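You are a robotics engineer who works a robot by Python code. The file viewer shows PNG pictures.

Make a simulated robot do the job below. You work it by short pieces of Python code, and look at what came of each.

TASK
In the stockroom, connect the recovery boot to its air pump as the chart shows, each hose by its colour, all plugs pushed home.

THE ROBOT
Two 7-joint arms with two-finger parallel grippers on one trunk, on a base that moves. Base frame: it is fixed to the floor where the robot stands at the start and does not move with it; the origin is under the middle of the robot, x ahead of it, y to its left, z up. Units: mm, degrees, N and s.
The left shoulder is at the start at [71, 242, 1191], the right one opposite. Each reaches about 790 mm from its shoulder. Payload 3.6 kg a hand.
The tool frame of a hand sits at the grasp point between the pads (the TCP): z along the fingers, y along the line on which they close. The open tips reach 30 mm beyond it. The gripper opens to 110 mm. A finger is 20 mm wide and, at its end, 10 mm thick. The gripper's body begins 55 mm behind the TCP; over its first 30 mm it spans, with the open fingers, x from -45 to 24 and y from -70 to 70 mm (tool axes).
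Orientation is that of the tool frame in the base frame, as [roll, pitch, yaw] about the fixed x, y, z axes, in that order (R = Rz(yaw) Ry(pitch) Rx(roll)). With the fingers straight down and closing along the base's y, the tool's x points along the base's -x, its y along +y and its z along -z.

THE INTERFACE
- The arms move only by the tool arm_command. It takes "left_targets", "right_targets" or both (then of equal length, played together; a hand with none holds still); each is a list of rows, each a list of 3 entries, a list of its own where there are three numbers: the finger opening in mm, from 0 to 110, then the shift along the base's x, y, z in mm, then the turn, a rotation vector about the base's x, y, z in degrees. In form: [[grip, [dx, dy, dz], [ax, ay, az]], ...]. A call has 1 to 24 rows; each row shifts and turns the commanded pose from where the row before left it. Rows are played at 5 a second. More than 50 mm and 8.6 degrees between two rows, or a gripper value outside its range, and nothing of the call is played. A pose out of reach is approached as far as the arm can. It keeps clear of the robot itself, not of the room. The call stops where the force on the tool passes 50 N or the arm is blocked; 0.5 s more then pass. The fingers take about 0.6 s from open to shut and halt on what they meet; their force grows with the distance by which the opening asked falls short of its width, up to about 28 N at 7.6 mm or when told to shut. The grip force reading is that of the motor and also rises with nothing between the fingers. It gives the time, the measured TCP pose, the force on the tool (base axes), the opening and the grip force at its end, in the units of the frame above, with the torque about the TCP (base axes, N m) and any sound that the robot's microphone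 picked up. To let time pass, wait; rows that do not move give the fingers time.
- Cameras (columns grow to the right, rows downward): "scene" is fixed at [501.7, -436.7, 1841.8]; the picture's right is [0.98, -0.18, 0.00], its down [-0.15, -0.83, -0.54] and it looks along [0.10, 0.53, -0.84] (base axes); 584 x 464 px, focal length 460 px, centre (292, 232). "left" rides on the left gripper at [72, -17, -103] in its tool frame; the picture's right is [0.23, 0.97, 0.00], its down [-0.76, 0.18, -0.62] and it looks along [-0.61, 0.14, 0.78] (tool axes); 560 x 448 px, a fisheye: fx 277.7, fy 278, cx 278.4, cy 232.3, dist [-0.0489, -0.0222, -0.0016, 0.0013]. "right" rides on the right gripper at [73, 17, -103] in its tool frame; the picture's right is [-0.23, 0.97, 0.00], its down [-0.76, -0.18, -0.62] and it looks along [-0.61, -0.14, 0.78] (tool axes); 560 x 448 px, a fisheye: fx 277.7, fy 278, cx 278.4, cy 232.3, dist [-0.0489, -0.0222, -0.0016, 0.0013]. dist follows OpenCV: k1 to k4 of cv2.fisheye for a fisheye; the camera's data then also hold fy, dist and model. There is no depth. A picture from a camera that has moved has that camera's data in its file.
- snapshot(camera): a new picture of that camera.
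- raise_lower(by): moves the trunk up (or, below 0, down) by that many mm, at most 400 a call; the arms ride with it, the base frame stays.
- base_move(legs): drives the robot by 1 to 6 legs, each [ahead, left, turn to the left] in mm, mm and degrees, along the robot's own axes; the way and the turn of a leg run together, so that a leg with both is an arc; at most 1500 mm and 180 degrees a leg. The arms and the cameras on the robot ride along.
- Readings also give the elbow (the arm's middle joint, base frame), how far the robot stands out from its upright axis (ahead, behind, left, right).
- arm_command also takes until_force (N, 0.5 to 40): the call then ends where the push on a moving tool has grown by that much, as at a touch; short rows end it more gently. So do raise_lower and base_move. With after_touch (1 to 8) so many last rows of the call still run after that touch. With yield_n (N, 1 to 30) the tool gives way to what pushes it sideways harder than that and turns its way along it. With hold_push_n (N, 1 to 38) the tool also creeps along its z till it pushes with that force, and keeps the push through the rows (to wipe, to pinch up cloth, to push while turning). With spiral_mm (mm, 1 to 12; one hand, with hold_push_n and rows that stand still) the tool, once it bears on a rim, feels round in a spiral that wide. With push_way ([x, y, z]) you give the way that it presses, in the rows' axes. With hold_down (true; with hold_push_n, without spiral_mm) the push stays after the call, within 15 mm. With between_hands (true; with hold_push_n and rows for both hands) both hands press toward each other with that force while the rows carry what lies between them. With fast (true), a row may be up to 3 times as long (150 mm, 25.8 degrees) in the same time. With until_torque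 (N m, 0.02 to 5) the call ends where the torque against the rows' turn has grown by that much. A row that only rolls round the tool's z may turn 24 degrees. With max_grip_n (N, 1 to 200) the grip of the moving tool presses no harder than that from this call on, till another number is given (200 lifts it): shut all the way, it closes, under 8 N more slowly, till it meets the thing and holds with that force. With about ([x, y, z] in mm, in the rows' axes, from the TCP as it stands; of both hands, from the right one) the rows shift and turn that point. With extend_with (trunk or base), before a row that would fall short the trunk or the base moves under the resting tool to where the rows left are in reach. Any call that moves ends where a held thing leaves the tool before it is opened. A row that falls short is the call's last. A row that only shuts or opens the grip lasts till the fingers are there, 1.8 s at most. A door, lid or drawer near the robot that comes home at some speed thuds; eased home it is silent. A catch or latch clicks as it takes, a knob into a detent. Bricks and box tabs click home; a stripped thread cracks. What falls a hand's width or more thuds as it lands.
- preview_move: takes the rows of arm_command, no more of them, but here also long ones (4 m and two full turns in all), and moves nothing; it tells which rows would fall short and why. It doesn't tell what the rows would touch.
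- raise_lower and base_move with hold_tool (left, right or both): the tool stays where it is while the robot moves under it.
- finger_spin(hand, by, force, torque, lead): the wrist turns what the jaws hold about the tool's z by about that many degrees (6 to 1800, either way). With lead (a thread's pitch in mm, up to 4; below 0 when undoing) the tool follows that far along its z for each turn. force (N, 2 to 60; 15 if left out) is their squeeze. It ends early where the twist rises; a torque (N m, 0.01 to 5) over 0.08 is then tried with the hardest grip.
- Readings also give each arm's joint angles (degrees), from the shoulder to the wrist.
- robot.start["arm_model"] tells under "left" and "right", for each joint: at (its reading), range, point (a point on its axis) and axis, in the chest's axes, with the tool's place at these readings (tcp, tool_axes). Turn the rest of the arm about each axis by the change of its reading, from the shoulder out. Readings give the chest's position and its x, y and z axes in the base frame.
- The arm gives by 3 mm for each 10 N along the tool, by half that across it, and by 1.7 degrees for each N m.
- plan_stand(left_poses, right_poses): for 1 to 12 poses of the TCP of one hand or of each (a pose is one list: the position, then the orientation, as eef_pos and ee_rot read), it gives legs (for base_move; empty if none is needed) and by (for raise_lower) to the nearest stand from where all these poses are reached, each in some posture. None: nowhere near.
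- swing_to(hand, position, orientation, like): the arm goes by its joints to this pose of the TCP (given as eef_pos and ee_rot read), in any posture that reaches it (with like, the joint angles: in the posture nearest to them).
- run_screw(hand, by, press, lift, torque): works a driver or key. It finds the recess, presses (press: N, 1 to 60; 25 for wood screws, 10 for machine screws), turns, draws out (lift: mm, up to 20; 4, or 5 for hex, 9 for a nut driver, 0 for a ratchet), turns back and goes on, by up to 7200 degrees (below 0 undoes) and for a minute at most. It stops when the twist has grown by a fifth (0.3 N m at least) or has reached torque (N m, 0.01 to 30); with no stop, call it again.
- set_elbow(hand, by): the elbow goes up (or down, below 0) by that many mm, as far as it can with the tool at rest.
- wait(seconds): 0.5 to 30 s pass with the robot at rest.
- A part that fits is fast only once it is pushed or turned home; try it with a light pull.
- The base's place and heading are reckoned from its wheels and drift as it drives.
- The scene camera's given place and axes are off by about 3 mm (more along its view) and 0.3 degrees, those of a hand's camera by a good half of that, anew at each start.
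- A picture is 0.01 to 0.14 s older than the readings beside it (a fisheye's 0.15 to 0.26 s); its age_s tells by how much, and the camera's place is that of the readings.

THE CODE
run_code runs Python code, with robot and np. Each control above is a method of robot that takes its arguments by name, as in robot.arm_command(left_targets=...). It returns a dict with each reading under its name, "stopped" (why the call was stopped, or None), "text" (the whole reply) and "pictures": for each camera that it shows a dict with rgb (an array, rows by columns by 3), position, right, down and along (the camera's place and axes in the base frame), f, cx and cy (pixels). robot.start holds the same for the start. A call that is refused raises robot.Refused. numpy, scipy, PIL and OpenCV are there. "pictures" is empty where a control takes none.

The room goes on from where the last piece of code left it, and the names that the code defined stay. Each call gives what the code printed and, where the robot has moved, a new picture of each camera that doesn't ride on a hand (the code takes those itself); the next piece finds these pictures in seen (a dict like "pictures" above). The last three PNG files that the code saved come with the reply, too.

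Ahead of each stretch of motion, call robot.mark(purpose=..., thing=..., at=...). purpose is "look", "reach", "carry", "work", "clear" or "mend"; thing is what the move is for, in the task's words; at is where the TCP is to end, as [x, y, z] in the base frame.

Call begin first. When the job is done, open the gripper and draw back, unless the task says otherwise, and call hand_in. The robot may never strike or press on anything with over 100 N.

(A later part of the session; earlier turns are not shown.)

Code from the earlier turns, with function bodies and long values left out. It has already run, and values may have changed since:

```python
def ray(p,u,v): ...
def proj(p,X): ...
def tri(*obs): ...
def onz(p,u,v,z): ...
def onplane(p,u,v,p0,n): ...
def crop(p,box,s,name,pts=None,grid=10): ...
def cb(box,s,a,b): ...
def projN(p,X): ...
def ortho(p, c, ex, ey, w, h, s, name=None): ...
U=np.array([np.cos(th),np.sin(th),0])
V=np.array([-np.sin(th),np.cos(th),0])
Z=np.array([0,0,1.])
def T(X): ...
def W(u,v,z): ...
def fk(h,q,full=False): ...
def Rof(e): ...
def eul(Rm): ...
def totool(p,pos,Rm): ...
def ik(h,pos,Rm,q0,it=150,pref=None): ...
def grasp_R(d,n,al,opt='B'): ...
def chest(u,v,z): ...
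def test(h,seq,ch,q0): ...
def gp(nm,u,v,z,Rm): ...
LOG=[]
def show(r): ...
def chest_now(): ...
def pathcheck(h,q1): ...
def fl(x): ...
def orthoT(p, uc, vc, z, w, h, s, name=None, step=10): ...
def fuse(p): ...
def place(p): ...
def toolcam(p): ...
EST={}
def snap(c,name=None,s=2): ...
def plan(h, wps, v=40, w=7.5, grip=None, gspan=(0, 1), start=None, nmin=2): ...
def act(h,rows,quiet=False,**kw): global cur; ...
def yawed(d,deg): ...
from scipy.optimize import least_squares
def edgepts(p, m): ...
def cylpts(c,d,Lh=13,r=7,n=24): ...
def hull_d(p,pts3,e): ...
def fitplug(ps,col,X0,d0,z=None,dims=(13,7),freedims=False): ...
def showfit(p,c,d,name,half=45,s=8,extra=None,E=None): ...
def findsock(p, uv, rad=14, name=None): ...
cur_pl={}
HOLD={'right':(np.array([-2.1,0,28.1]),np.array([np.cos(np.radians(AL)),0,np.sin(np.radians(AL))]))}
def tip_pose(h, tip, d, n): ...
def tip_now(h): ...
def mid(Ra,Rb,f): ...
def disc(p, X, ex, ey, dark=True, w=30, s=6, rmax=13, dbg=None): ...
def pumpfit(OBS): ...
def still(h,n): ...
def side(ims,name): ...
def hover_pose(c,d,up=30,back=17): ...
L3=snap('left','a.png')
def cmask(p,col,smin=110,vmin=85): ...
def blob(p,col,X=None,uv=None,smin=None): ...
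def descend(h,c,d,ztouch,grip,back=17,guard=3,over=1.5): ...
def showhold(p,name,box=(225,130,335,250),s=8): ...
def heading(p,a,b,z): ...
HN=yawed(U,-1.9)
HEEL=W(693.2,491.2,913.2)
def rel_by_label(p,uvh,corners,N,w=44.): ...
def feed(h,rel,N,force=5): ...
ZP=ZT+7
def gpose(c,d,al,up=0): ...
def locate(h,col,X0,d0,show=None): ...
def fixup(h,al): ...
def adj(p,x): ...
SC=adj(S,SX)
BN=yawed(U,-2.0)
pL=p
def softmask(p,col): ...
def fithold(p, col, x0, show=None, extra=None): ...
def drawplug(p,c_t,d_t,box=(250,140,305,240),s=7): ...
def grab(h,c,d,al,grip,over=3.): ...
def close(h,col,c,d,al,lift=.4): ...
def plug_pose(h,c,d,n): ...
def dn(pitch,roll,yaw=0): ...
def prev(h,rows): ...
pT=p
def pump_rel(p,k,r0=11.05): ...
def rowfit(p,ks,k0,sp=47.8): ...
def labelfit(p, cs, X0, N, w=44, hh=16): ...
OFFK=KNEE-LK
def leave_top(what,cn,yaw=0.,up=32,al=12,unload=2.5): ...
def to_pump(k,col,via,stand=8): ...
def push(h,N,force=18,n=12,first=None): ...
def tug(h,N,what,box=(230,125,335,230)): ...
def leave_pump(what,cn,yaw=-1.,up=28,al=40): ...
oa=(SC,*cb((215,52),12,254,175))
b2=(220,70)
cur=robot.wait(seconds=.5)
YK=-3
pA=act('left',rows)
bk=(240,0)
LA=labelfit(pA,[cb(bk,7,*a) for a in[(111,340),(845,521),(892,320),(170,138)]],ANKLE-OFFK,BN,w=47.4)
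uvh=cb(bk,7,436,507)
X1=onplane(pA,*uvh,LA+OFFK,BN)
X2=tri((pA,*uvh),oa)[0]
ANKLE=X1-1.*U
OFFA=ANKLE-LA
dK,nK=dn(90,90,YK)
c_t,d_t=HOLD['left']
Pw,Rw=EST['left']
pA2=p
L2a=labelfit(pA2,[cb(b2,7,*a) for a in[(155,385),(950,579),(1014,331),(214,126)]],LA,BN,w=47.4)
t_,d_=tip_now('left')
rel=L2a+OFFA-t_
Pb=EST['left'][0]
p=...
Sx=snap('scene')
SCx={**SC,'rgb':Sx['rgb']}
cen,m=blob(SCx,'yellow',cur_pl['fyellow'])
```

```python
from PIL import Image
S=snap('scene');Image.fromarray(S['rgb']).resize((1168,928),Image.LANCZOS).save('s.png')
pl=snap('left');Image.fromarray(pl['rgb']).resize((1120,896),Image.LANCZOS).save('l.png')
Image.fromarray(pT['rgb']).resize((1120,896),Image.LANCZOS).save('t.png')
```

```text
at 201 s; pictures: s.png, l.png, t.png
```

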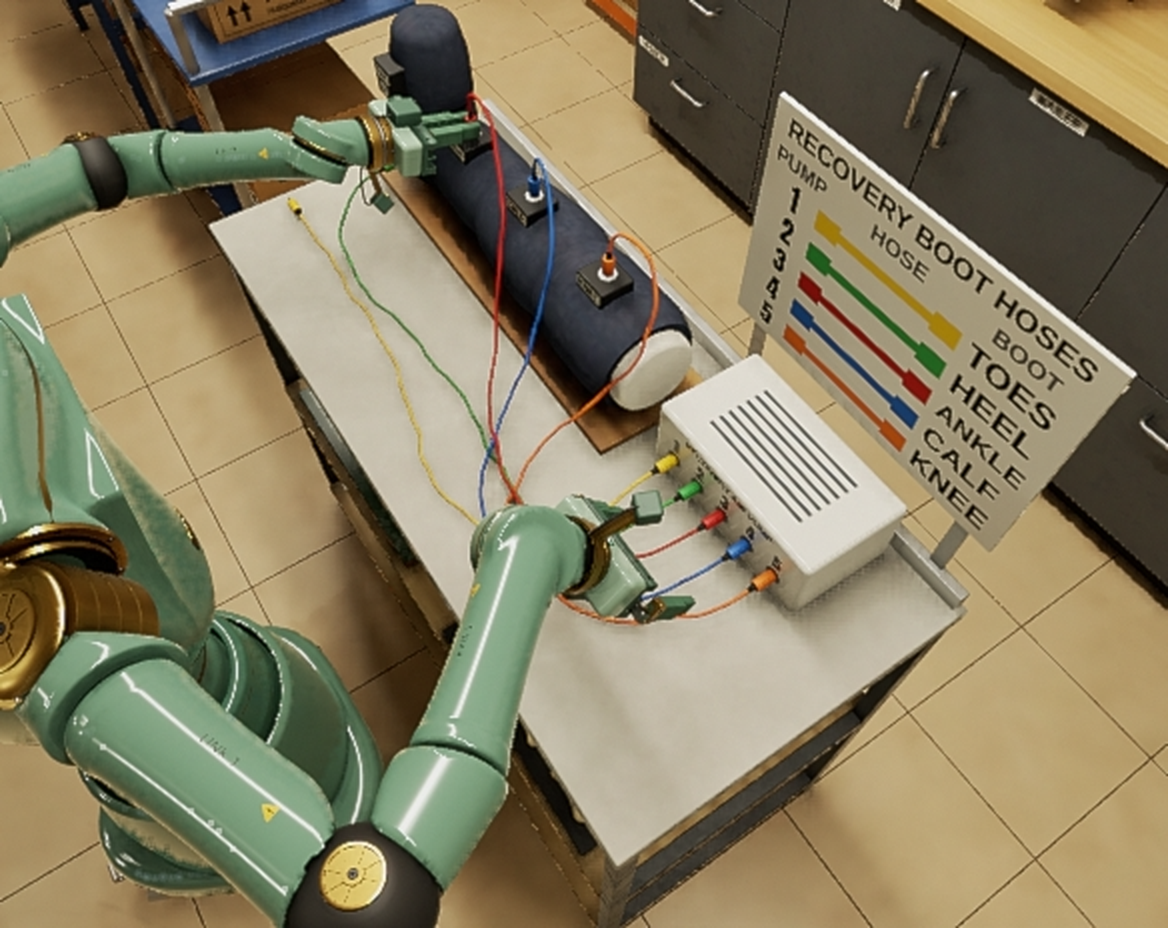

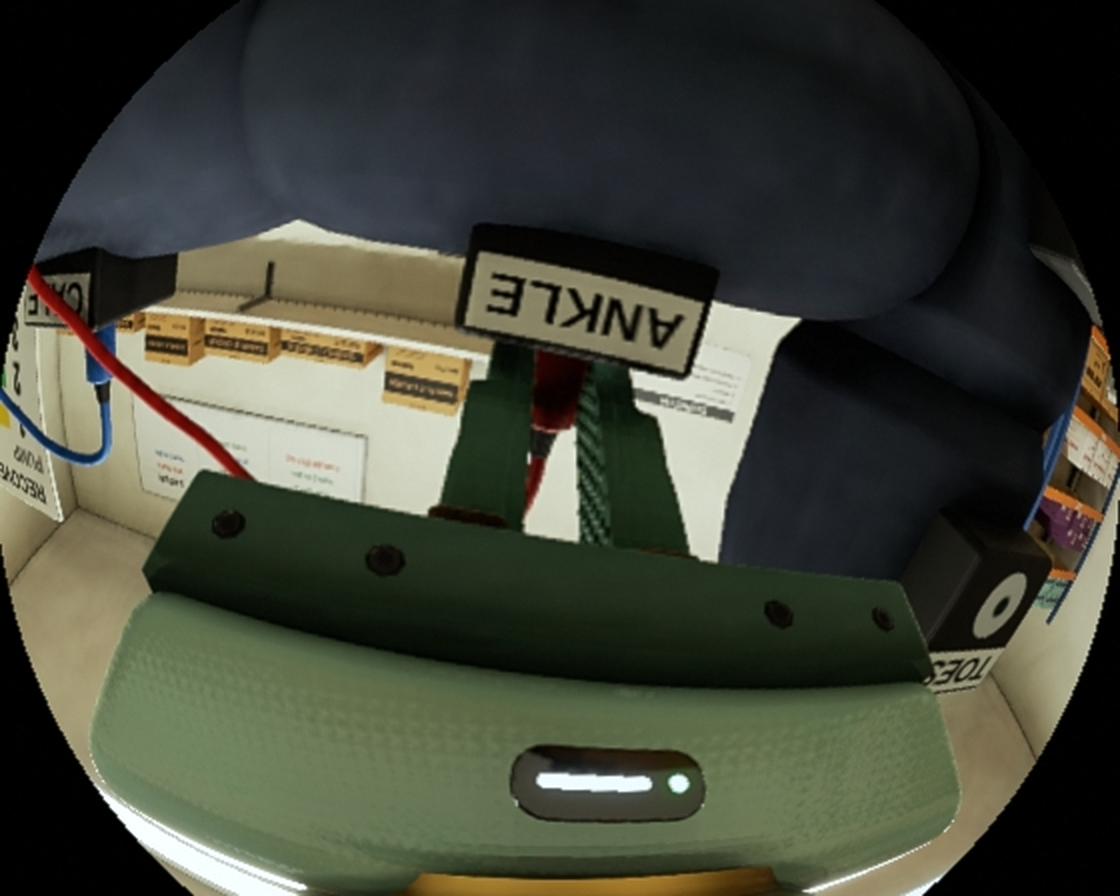

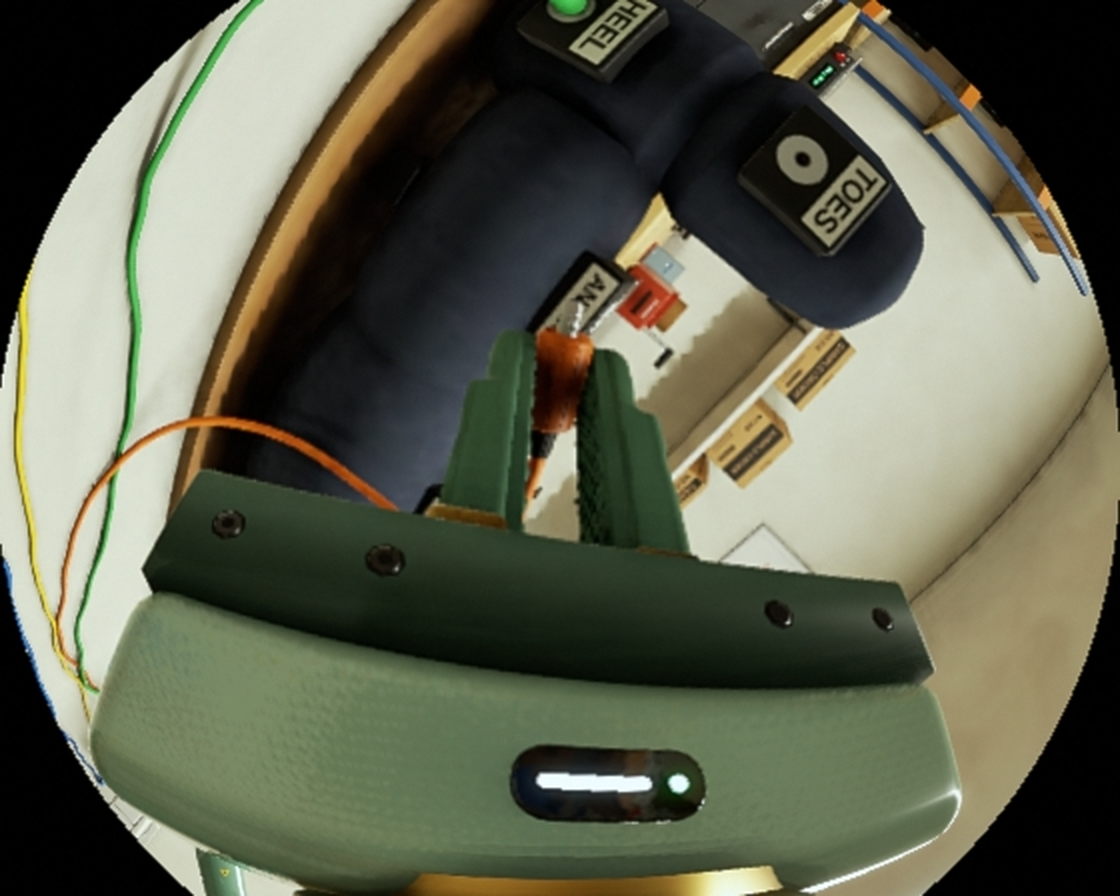

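```python
obs=[(pT,(401.5,79.5)),(pL,(513.5,246)),(L3,(487.3,346.5)),(pl,(501,303))]
X0=W(693,492,1039)
res=least_squares(lambda x:np.concatenate([proj(p,x)-np.array(uv) for p,uv in obs]),X0)
print(T(res.x),res.fun.round(1))
TO=res.x
ey=-Z;ex=-np.cross(Z,HN)
ims=[]
for p,uv in obs:
    print(T(p['position']))
    try:
        uv2,r,X=disc(p,TO,ex,ey,dark=False);print(uv2,r,T(X))
    except Exception as e: print(e)
    ims.append(ortho(p,TO+10*Z,ex,ey,80,80,4))
side(ims,'a.png')
# which hand pictures in LOG see toes well?
for i,p in enumerate(LOG):
    if p['cam']=='left':
        uv=proj(p,TO);o=p['position'];dd=TO-o
        if 20<uv[0]<540 and 10<uv[1]<250 and dd@HN>30 and dd@p['along']>0: print(i,uv.round(0),T(o).round(0),round(np.linalg.norm(dd)))
print(T(HEEL))
```

```text
[ 692.3  493.3 1039.1] [-0.  -2.5  0.   0.3  0.8  1.  -0.1  0.2]
[ 462.9  429.3 1037.1]
[400.8  79.2] 11.061512932394255 [ 692.2  491.2 1039.9]
[ 455.1  497.3 1125. ]
[513.3 245.8] 11.180018996837768 [ 692.3  493.5 1038.5]
[ 568.2  528.2 1115.2]
[487.3 346.4] 11.147814092888698 [ 692.3  493.7 1038.3]
[616.6 358.2 987.7]
[500.1 302.7] 11.15393472090983 [ 692.2  491.9 1038.8]
22 [399.  10.] [ 655.  510. 1062.] 47
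35 [514. 246.] [ 455.  497. 1125.] 252
37 [513. 246.] [ 455.  497. 1125.] 252
43 [401.  77.] [ 463.  429. 1037.] 238
50 [401.  78.] [ 462.  430. 1037.] 239
107 [530. 207.] [ 606.  361. 1041.] 158
[693.2 491.2 913.2]
at 201 s; pictures: a.png
```

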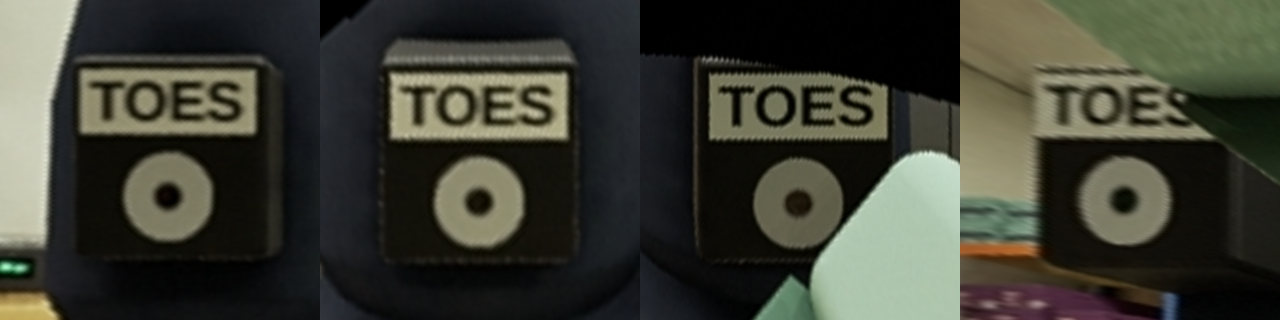

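```python
TO=W(692.6,492.3,1039.0)
def holdof(al):
    a=np.radians(al);dt=np.array([np.cos(a),0,np.sin(a)]);nt=np.array([dt[2],0,-dt[0]])
    back=10*np.cos(a)+30*np.sin(a)+3-12.5;up=-(10*np.sin(a)+30*np.cos(a)-7)
    return back*dt+up*nt,dt
Hsave=HOLD['left']
cy=cur_pl['fyellow']
HV=np.cross(Z,HN)
for al,ph in [(24,-28),(24,0),(30,-28),(18,-28)]:
    HOLD['left']=holdof(al);print('al',al,'phi',ph)
    n=Z*np.cos(np.radians(ph))+HV*np.sin(np.radians(ph))
    hp=gpose(cy,yawed(V,-2.4),al,30);gp=gpose(cy,yawed(V,-2.4),al,0)
    pre=tip_pose('left',TO-30*HN,HN,n);fin=tip_pose('left',TO+9*HN,HN,n)
    p0,R0=EST['left']
    test('left',[('back',p0-55*R0[:,2],R0),('hover',*hp),('grasp',*gp),('pre',*pre),('in',*fin)],chest_now(),cur['left_joint angles'])
    print('cam at end',T(fin[0]+fin[1]@[72,-17,-103]),'tcp',T(fin[0]))
HOLD['left']=Hsave
print([j['range'] for j in robot.start['arm_model']['left']['joints']] if 'joints' in robot.start['arm_model']['left'] else robot.start['arm_model']['left'].keys())
# foot outline
a=ortho(pT,W(757,491,1100),-HV,-Z,200,200,3);b=ortho(pL,W(757,491,1100),-HV,-Z,200,200,3)
side([a,b],'a.png')
```

```text
al 24 phi -28
back     [ 48.  50. -43. 106.  17. -51.  72.] err 0 0 way 0 elbow [ 258.  543. 1044.]
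hover    [  77.   62.  -81.   90.   95. -111.  -27.] err 0 0 way 0 elbow [ 267.  578. 1139.]
grasp    [  73.   61.  -80.   88.   91. -107.  -28.] err 0 0 way 0 elbow [ 268.  573. 1124.]
pre      [  95.   56.  -82.   94.   88. -109. -116.] err 0 0 way 0 elbow [ 304.  557. 1188.]
in       [  94.   49.  -81.   82.   85. -106. -123.] err 0 0 way 0 elbow [ 331.  533. 1186.]
cam at end [ 689.8  438.  1177.5] tcp [ 667.4  481.6 1060.6]
al 24 phi 0
back     [ 48.  50. -43. 106.  17. -51.  72.] err 0 0 way 0 elbow [ 258.  543. 1044.]
hover    [  77.   62.  -81.   90.   95. -111.  -27.] err 0 0 way 0 elbow [ 267.  578. 1139.]
grasp    [  73.   61.  -80.   88.   91. -107.  -28.] err 0 0 way 0 elbow [ 268.  573. 1124.]
pre      [  83.   60.  -60.   85.  103. -100. -130.] err 0 0 way 0 elbow [ 282.  572. 1162.]
in       [  82.   51.  -54.   72.   99. -103. -135.] err 0 0 way 0 elbow [ 317.  542. 1154.]
cam at end [ 692.2  509.3 1186.9] tcp [ 667.8  493.1 1063.5]
al 30 phi -28
back     [ 48.  50. -43. 106.  17. -51.  72.] err 0 0 way 0 elbow [ 258.  543. 1044.]
hover    [  79.   60.  -85.   92.   92. -115.  -21.] err 0 0 way 0 elbow [ 275.  573. 1139.]
grasp    [  74.   59.  -83.   89.   88. -111.  -23.] err 0 0 way 0 elbow [ 276.  568. 1123.]
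pre      [  91.   59.  -80.   99.   81. -103. -118.] err 0 0 way 0 elbow [ 289.  569. 1180.]
in       [  92.   53.  -80.   88.   79. -100. -124.] err 0 0 way 0 elbow [ 315.  547. 1180.]
cam at end [ 674.5  437.8 1178.7] tcp [ 665.1  481.9 1060.2]
al 18 phi -28
back     [ 48.  50. -43. 106.  17. -51.  72.] err 0 0 way 0 elbow [ 258.  543. 1044.]
hover    [  76.   63.  -78.   88.   98. -108.  -32.] err 0 0 way 0 elbow [ 260.  582. 1139.]
grasp    [  71.   62.  -76.   86.   94. -104.  -34.] err 0 0 way 0 elbow [ 262.  577. 1124.]
pre      [  98.   52.  -85.   88.   95. -115. -115.] err 0 0 way 0 elbow [ 320.  544. 1197.]
in       [  96.   45.  -83.   76.   91. -111. -122.] err 0 0 way 0 elbow [ 346.  517. 1193.]
cam at end [ 705.2  438.9 1174.9] tcp [ 669.9  481.5 1060.7]
dict_keys(['at', 'range', 'point', 'axis', 'slides', 'tcp', 'tool_axes'])
at 201 s; pictures: a.png
```

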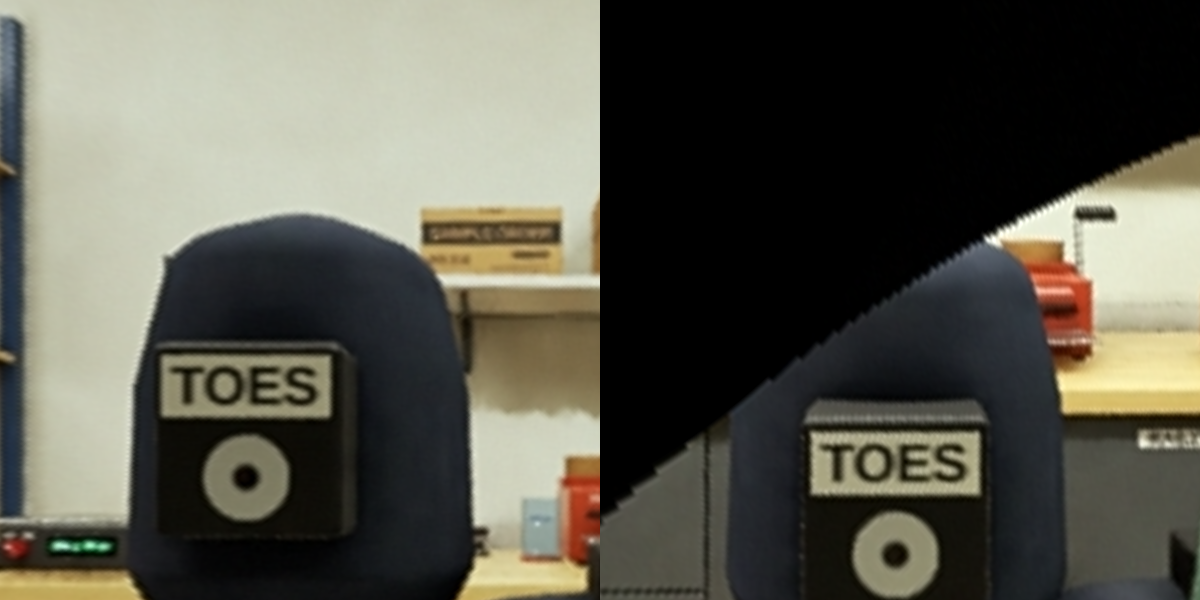

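```python
print(robot.start['arm_model']['left']['range'])
AL=24
p=leave_top('red hose plug in the ANKLE socket',cur_pl['fyellow'],yaw=-2.4,up=30,al=AL,unload=1.0)
c,d,rms=locate('left','yellow',cur_pl['fyellow'],yawed(V,-2.4),show='b.png')
Image.fromarray(LOG[-1]['rgb']).resize((1120,896),Image.LANCZOS).save('l.png')
```

```text
[[-66.0, 170.0], [-23.0, 147.0], [-147.0, 147.0], [2.0, 144.0], [-164.0, 164.0], [-164.0, 164.0], [-172.0, 172.0]]
every row is in reach
left n 20 stopped: None t 206.1 | uvz [533.9 548.3 913.4] F [ 1.  -0.2  0.4] grip 31.6 0.2 q [  80.   63.  -84.   91.   96. -110.  -27.]
   ["left joints allow a turn about the tool's z of: [140.0, -200.0]"]
yellow [533.7 561.  857.7] yaw 1.4 rms 1.06
at 206 s; pictures: scene, b.png, l.png
```

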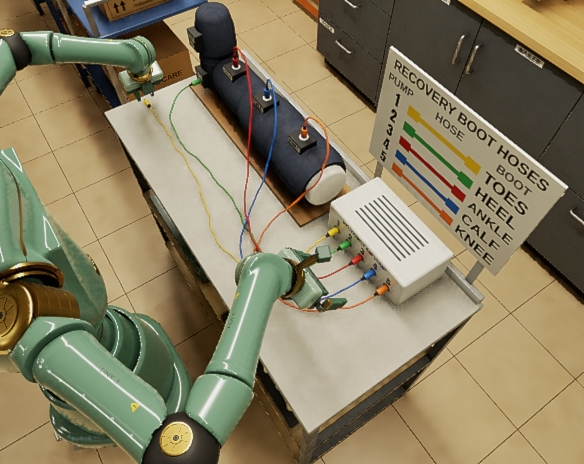

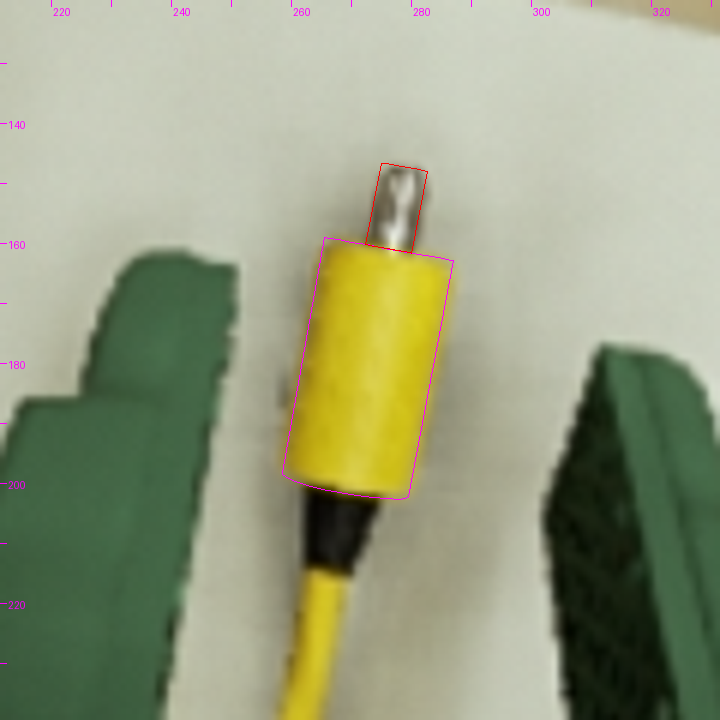

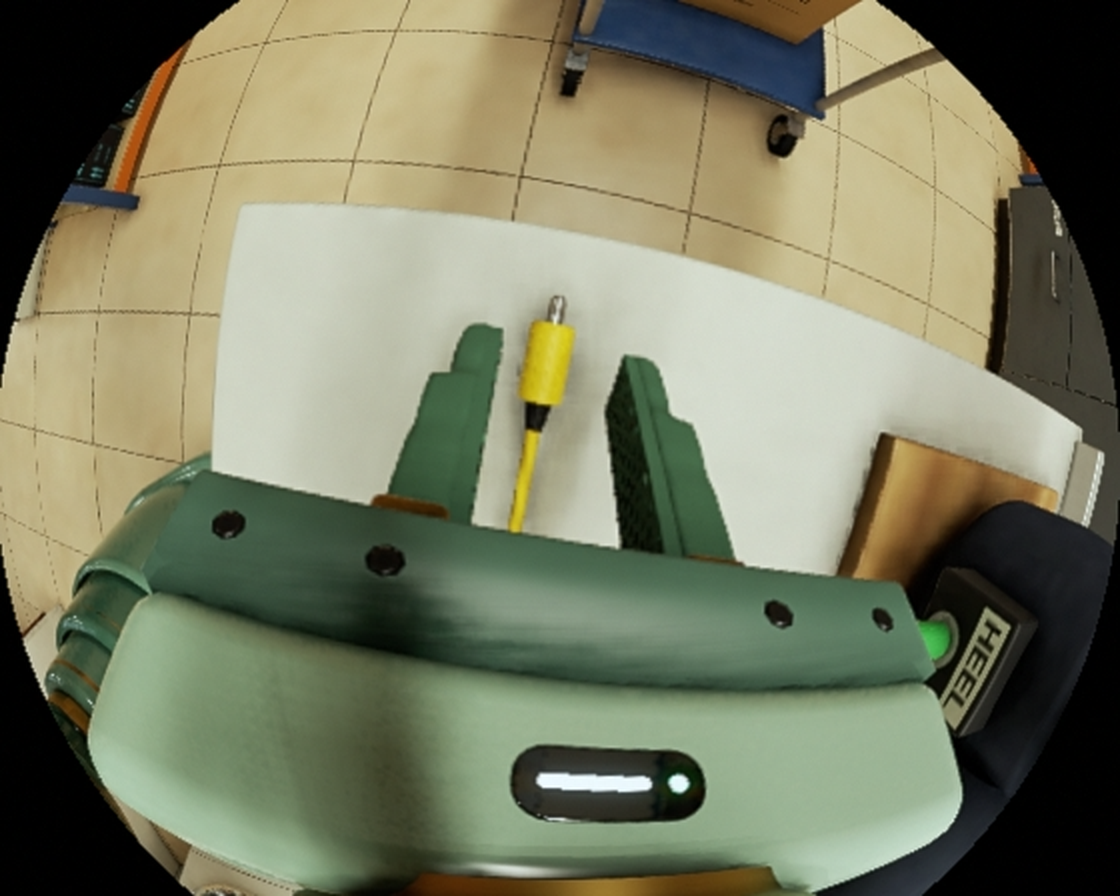

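```python
robot.mark(purpose='reach',thing='yellow hose plug (boot end)',at=fl(gpose(c,d,AL)[0]))
p=grab('left',c,d,AL,26)
print('target',T(gpose(c,d,AL)[0]))
crop(p,(200,110,360,270),5,'a.png');
```

```text
left n 11 stopped: stopped in row 11 (left hand): the force on the tool changed by as much as was asked; the commanded pose now lies on the row's line, as far along as the tool got t 208.8 | uvz [534.9 549.4 882.1] F [0.7 0.  1.3] grip 25.5 0.4 q [  77.   61.  -85.   88.   92. -106.  -27.]
   ["left joints allow a turn about the tool's z of: [140.0, -200.0]", "stopped in row 11 (left hand): the force on the tool changed by as much as was asked; the commanded pose now lies on the row's line, as far along as the tool got"]
target [533.5 549.2 882.9]
at 209 s; pictures: scene, a.png
```

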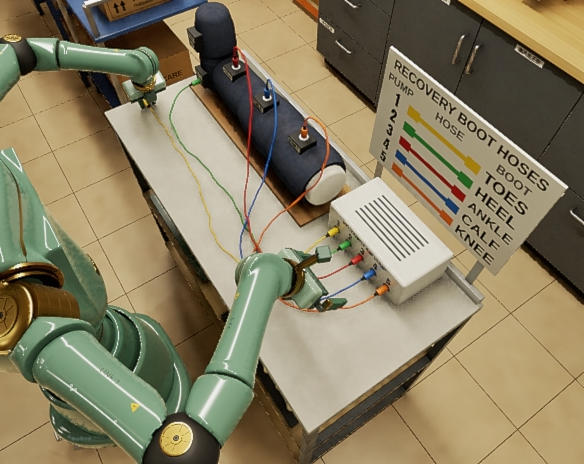

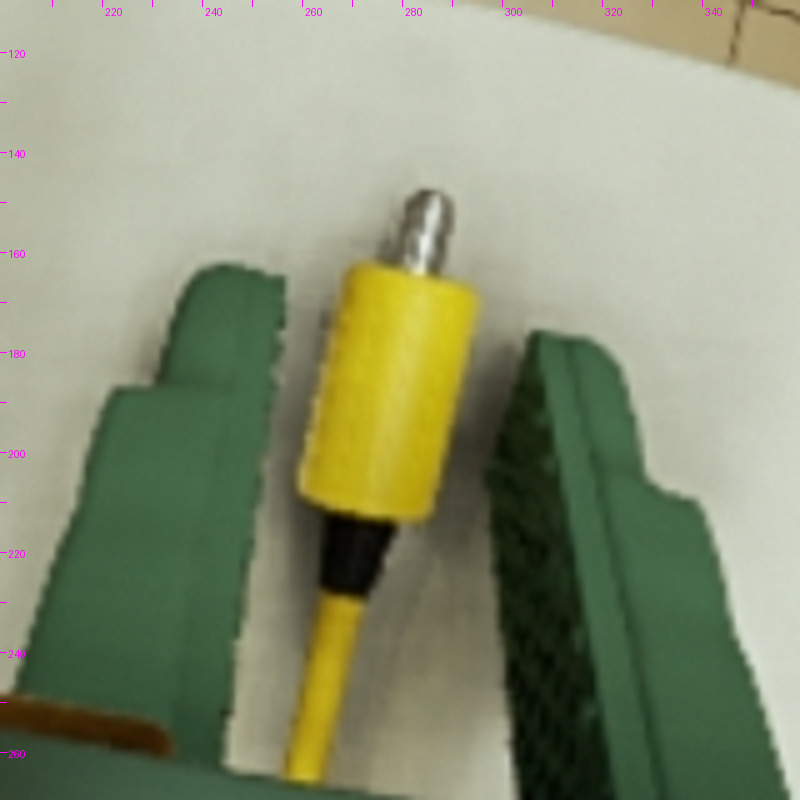

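```python
p=close('left','yellow',c,d,AL,lift=.3)
print(HOLD['left'])
pg=snap('left');showhold(pg,'a.png');
```

```text
in tool: along 11.9 side -0.2 table 850.6 yaw -1.1 rms 1.48
left n 2 stopped: None t 209.7 | uvz [533.8 550.1 881.9] F [0.  0.  0.6] grip 13.7 27.9 q [  77.   61.  -85.   88.   92. -106.  -27.]
   ["left joints allow a turn about the tool's z of: [140.0, -200.0]"]
(array([ 0.8,  0. , 27.4]), array([0.9, 0. , 0.4]))
at 210 s; pictures: scene, b.png, a.png
```

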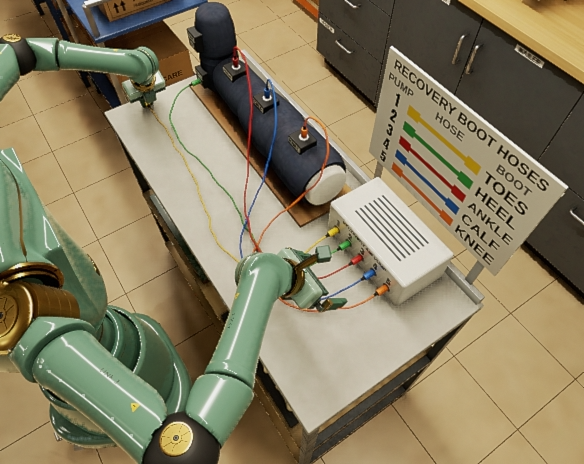

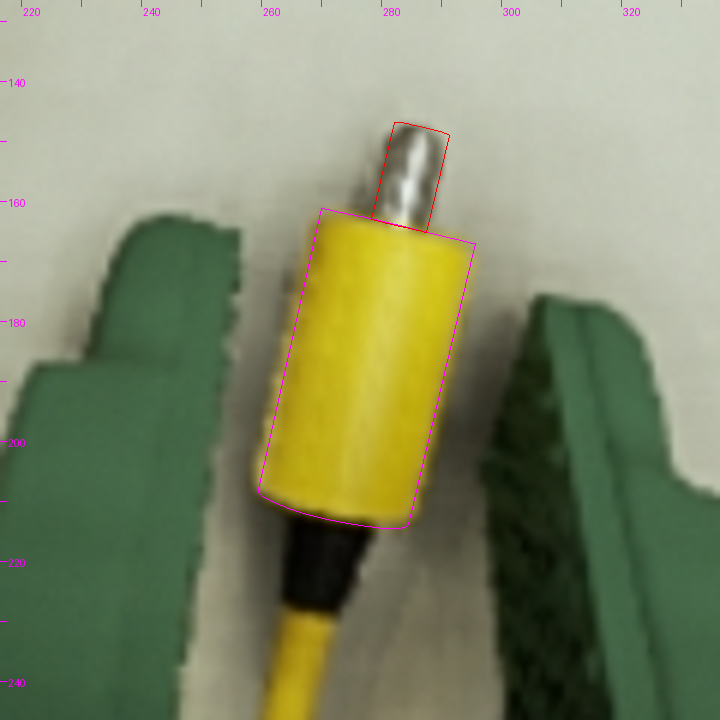

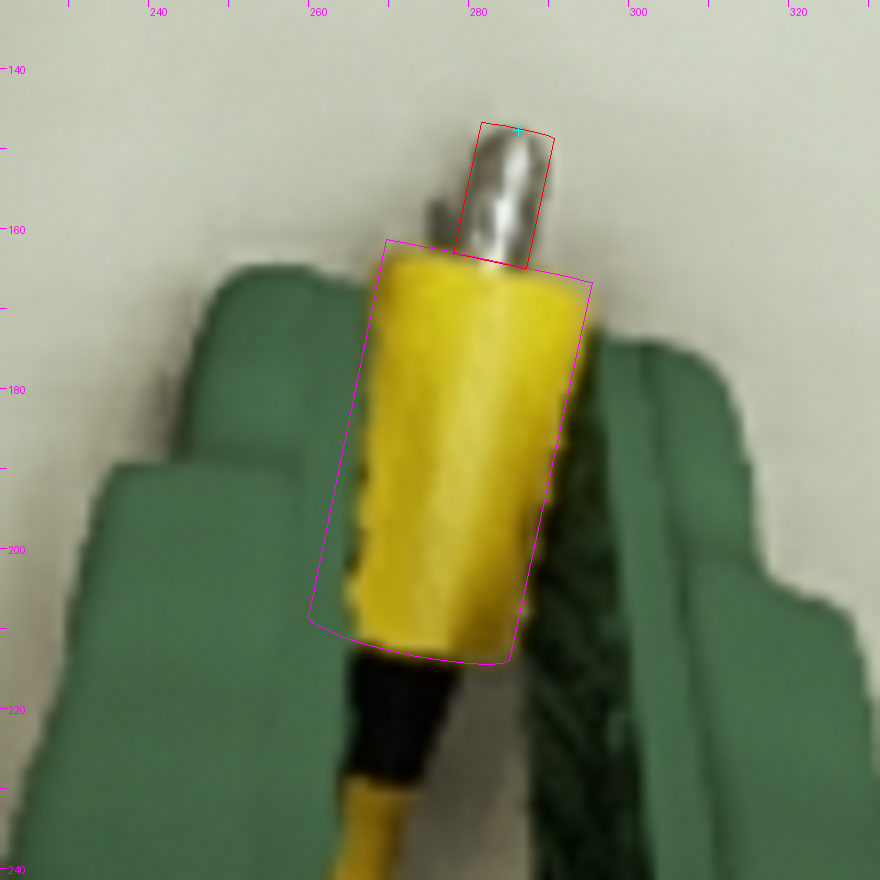

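```python
nT=Z*np.cos(np.radians(-28))+HV*np.sin(np.radians(-28))
w1=plug_pose('left',W(536,554,892),*dn(-5,0,-10))
w2=plug_pose('left',W(568,514,988),*dn(-10,-17,-58))
w3=tip_pose('left',TO-32*HN,HN,nT)
robot.mark(purpose='carry',thing='yellow hose plug to the TOES socket',at=fl(w3[0]))
rows=plan('left',[w1,w2,w3],v=22,w=6.5,grip=0)
print(len(rows),rows[0]);prev('left',rows)
p=act('left',rows)
p=snap('left');showhold(p,'a.png')
crop(p,(200,40,400,240),5,'b.png',pts=[TO]);print(T(tip_now('left')[0]),T(tip_now('left')[1]))
```

```text
16 [0.0, [0.7812921295029582, -2.1817888217199197, 8.345231708989559], [1.0980358344187668, 0.35342028615117305, -2.0689171659444825]]
every row is in reach
left n 16 stopped: None t 213.3 | uvz [ 626.5  480.7 1060.6] F [ 0.1 -1.2  0. ] grip 13.7 28.0 q [  91.   56.  -76.   95.   88. -113. -116.]
   ["left joints allow a turn about the tool's z of: [50.0, -280.0]"]
[ 660.9  490.9 1038.7] [ 1. -0.  0.]
at 213 s; pictures: scene, a.png, b.png
```

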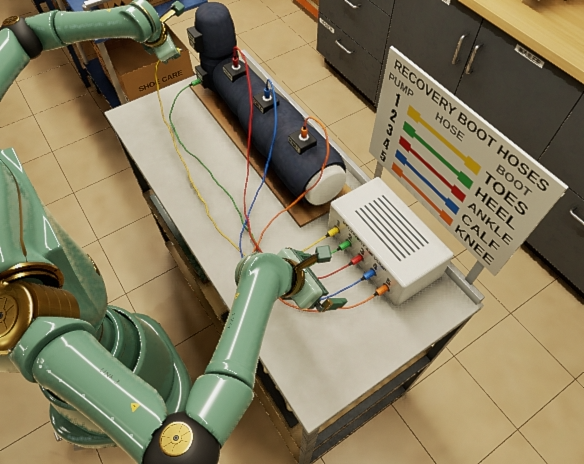

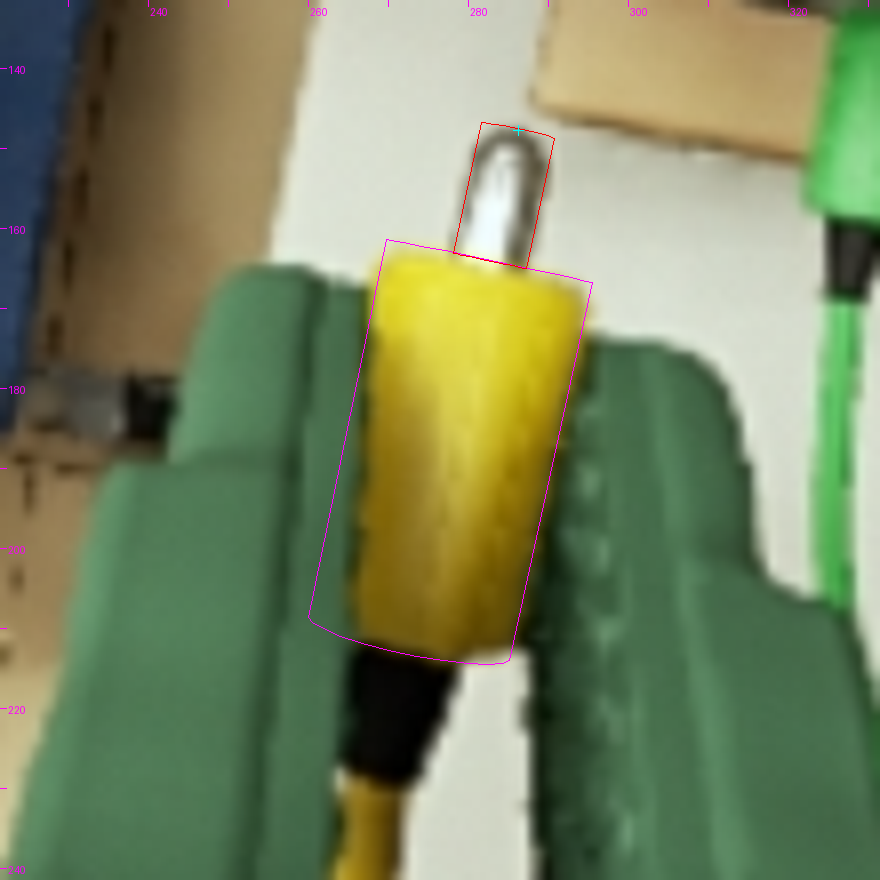

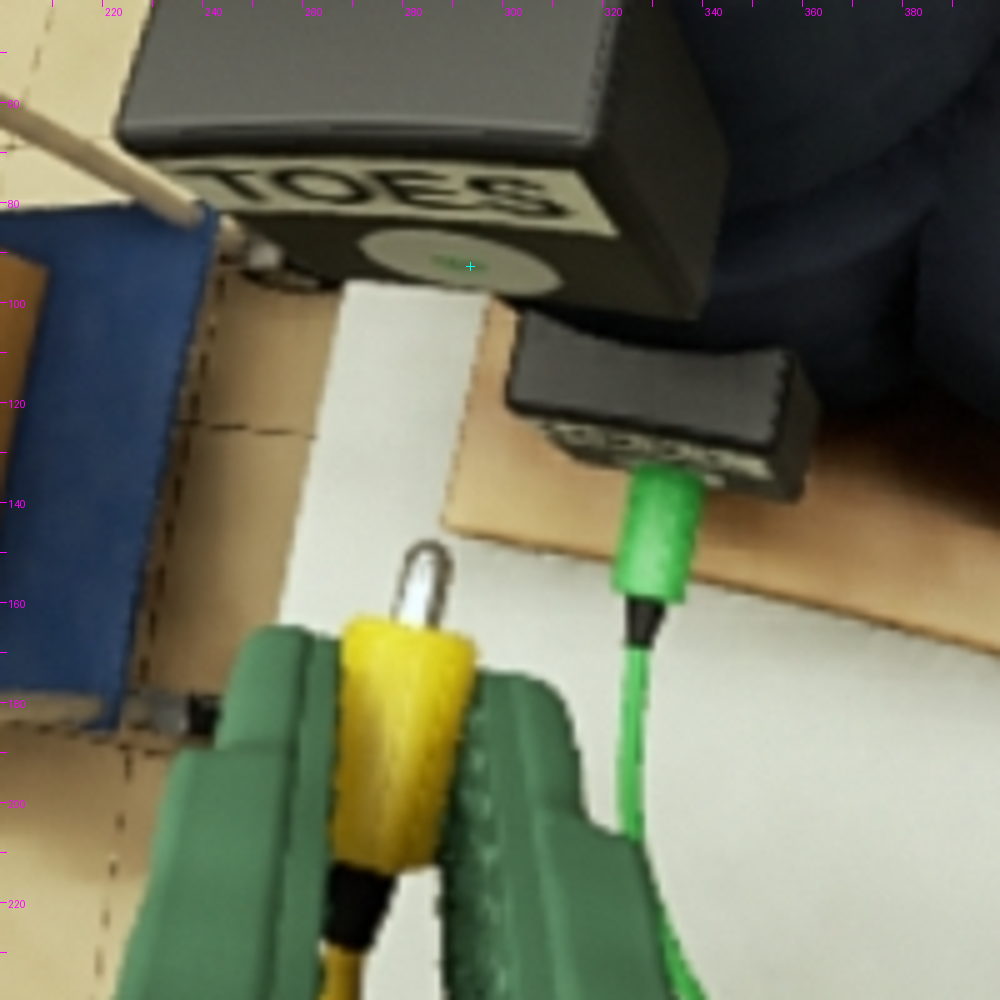

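```python
pF=p
uv,r,X=disc(p,TO,-HV,-Z,dark=False,w=28);o=p['position']
X2=o+(X-o)*11.05/r
tip,dt=tip_now('left')
print(uv,r,T(X),T(X2),'rel',T(X-tip),T(X2-tip))
a=ortho(p,X+10*Z,-HV,-Z,70,70,8);b=crop(p,(220,55,345,110),7,None)
side([a,b],'a.png')
print('prior proj',proj(p,TO))
```

```text
[291.4  92.1] 11.036548710658701 [ 692.6  493.2 1039.9] [ 692.7  493.3 1039.8] rel [31.8  2.4  1.2] [31.8  2.4  1. ]
prior proj [293.6  92.8]
at 213 s; pictures: a.png
```

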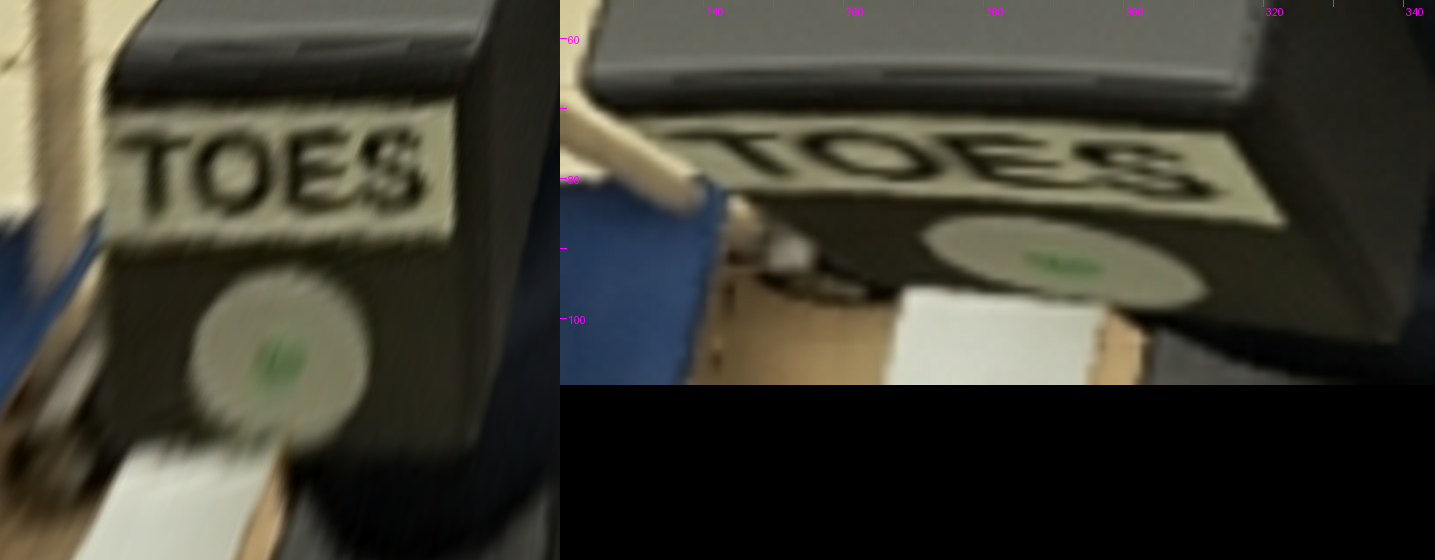

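```python
TO2=o+(X-o)*11.09/r
rel=TO2-tip;print(T(rel))
goal=tip_pose('left',TO2-6*HN,HN,nT)
robot.mark(purpose='carry',thing='yellow hose plug to the TOES socket',at=fl(goal[0]))
rows=plan('left',[goal],v=9,grip=0)
p=act('left',rows);p=snap('left')
tip,dt=tip_now('left');print(T(tip),T(dt),'rel',T(TO2-tip))
crop(p,(215,85,345,215),7,'a.png',pts=[TO2,tip,tip+6*HN]);
```

```text
[32.   2.6  0.5]
left n 5 stopped: None t 215.2 | uvz [ 653.   483.2 1060.8] F [ 0.1 -0.2 -0.3] grip 13.7 27.8 q [  92.   52.  -77.   87.   85. -110. -120.]
   ["left joints allow a turn about the tool's z of: [50.0, -290.0]"]
[ 687.1  493.8 1039. ] [ 1. -0. -0.] rel [ 5.7 -0.3  0.3]
at 215 s; pictures: scene, a.png
```

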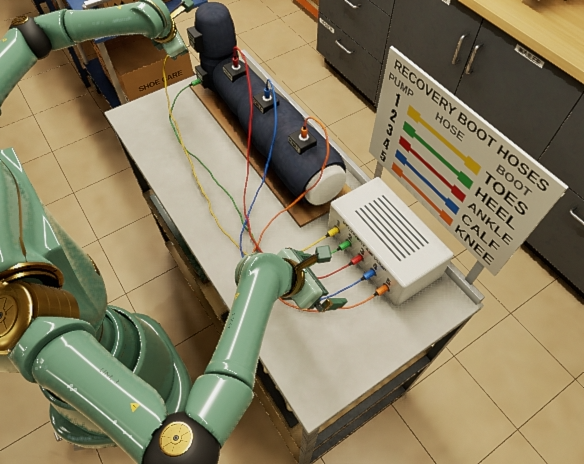

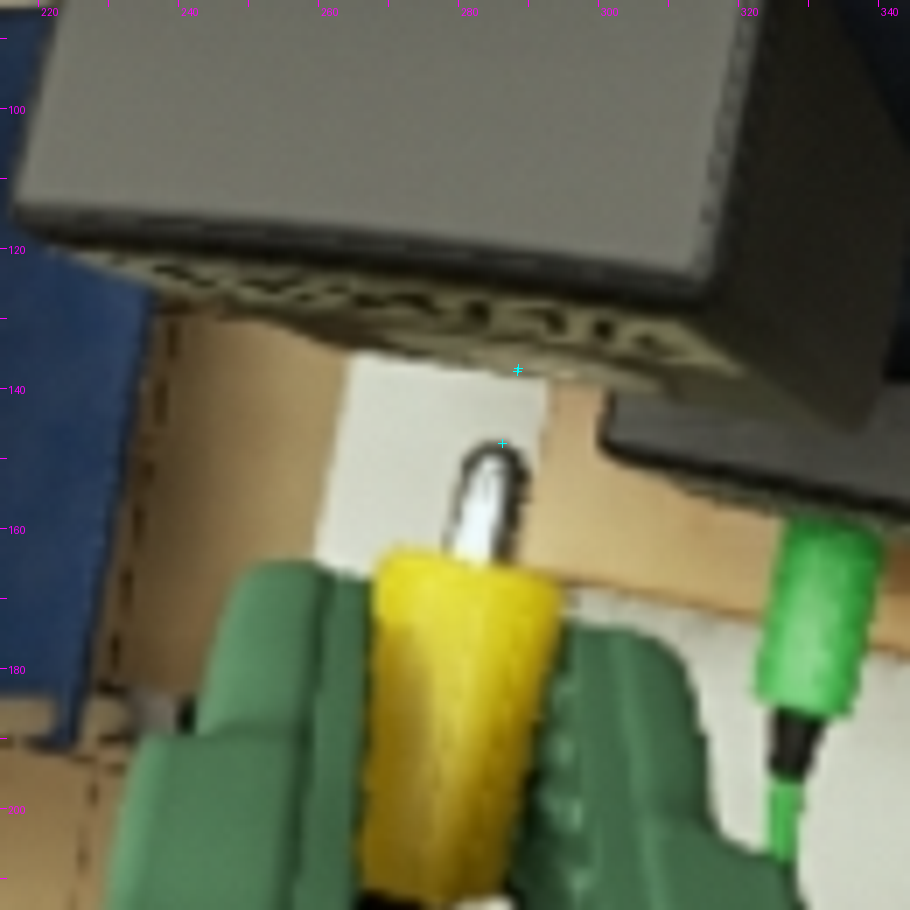

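```python
robot.mark(purpose='work',thing='push yellow hose plug into the TOES socket',at=fl(EST['left'][0]+16*HN))
Pb=EST['left'][0];yv=EST['left'][1][:,1]
p=feed('left',6.8*HN+.5*yv,HN);print('moved',T(EST['left'][0]-Pb),cur['left_wrist_torque'])
p=snap('left');tip,dt=tip_now('left');print('rel',T(TO2-tip))
crop(p,(215,85,345,215),7,'a.png',pts=[TO2,tip]);
```

```text
left n 11 stopped: stopped in row 9 (left hand): the force on the tool changed by as much as was asked; the commanded pose now lies on the row's line, as far along as the tool got t 217.7 | uvz [ 661.6  482.1 1061.6] F [-1.4  1.5  1.7] grip 13.7 28.1 q [  92.   50.  -77.   84.   84. -109. -122.]
   ["left joints allow a turn about the tool's z of: [50.0, -290.0]", "stopped in row 9 (left hand): the force on the tool changed by as much as was asked; the commanded pose now lies on the row's line, as far along as the tool got"]
moved [ 8.7 -1.2  0.8] [0.07, 0.0, 0.06]
rel [-3.   0.8 -0.6]
at 218 s; pictures: scene, a.png
```

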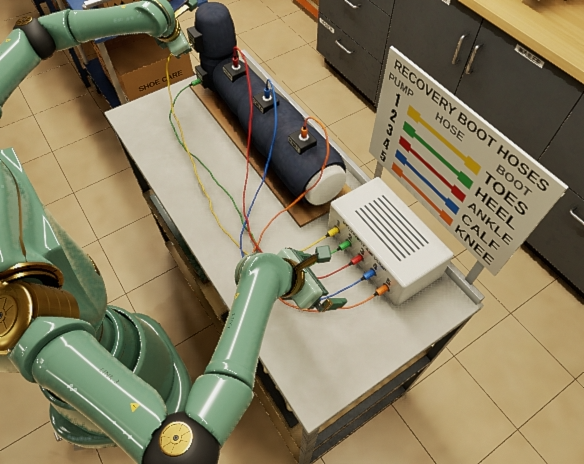

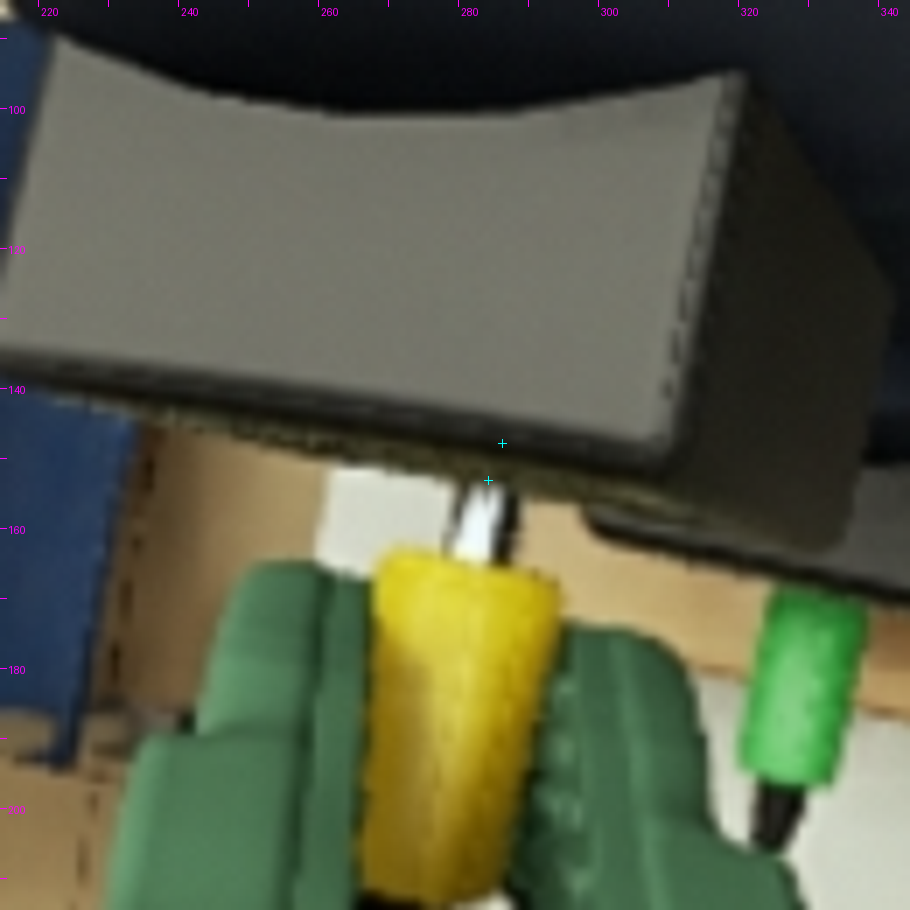

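```python
p=push('left',HN,force=18,n=12,first=.8*HN+.3*V+.3*Z)
p=snap('left');tip,dt=tip_now('left');print('rel',T(TO2-tip),cur['left_wrist_torque'])
crop(p,(215,85,345,215),7,'a.png',pts=[TO2,tip]);
```

```text
left n 13 stopped: stopped in row 11 (left hand): the force on the tool changed by as much as was asked; the commanded pose now lies on the row's line, as far along as the tool got t 220.4 | uvz [ 669.6  483.1 1061.6] F [-8.7  0.2  0.6] grip 13.7 27.8 q [  92.   48.  -76.   81.   85. -109. -123.]
   ["left joints allow a turn about the tool's z of: [40.0, -300.0]", 'heard: snap', "stopped in row 11 (left hand): the force on the tool changed by as much as was asked; the commanded pose now lies on the row's line, as far along as the tool got"]
moved [8. 1. 0.]
rel [-10.5  -0.5  -0.1] [-0.03, 0.13, 0.16]
at 220 s; pictures: scene, a.png
```

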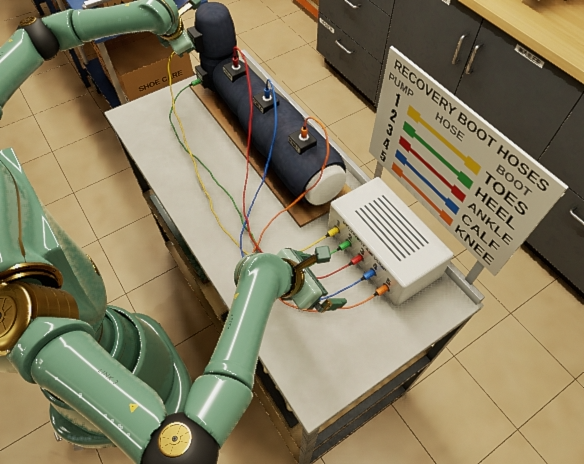

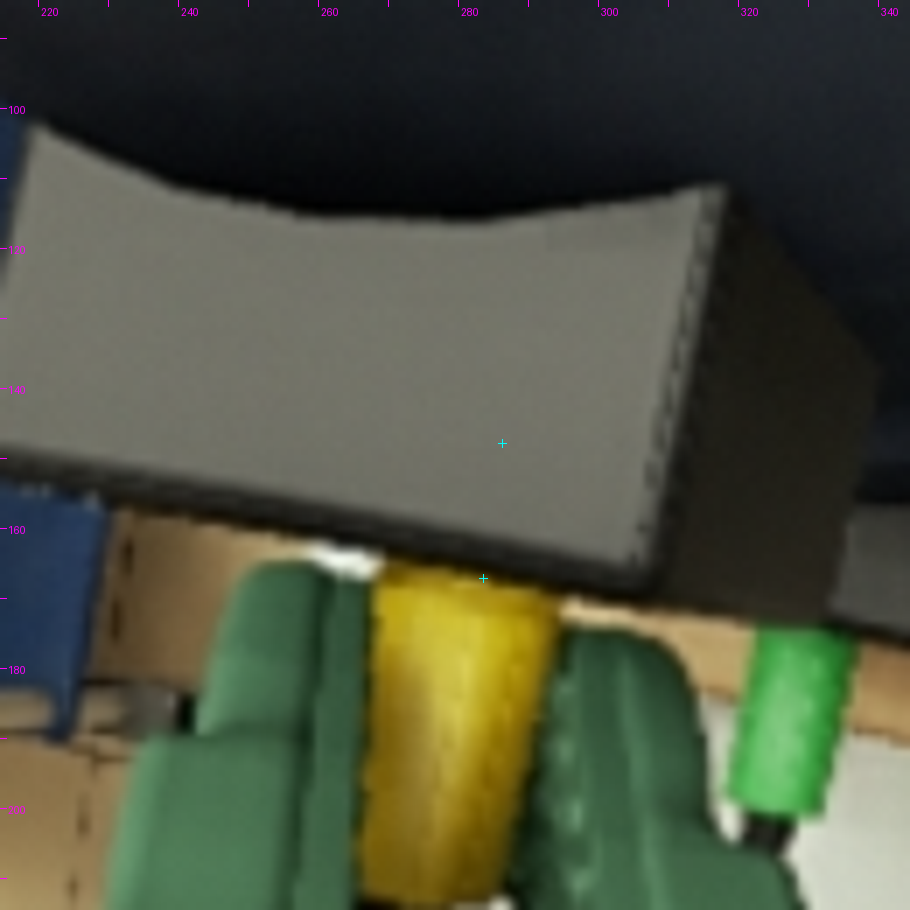

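```python
p=tug('left',HN,'yellow hose plug in the TOES socket')
p=snap('left');tip,dt=tip_now('left');print('rel',T(TO2-tip))
```

```text
left n 7 stopped: stopped in row 7 (left hand): the force on the tool changed by as much as was asked; the commanded pose now lies on the row's line, as far along as the tool got t 222.3 | uvz [ 668.8  483.3 1061.7] F [ 2.4 -1.7 -1.1] grip 13.7 27.5 q [  92.   49.  -76.   83.   84. -108. -123.]
   ["left joints allow a turn about the tool's z of: [50.0, -290.0]", "stopped in row 7 (left hand): the force on the tool changed by as much as was asked; the commanded pose now lies on the row's line, as far along as the tool got"]
moved [-0.8  0.2  0.1]
rel [-10.2  -0.3  -0.7]
at 222 s; pictures: scene, a.png
```

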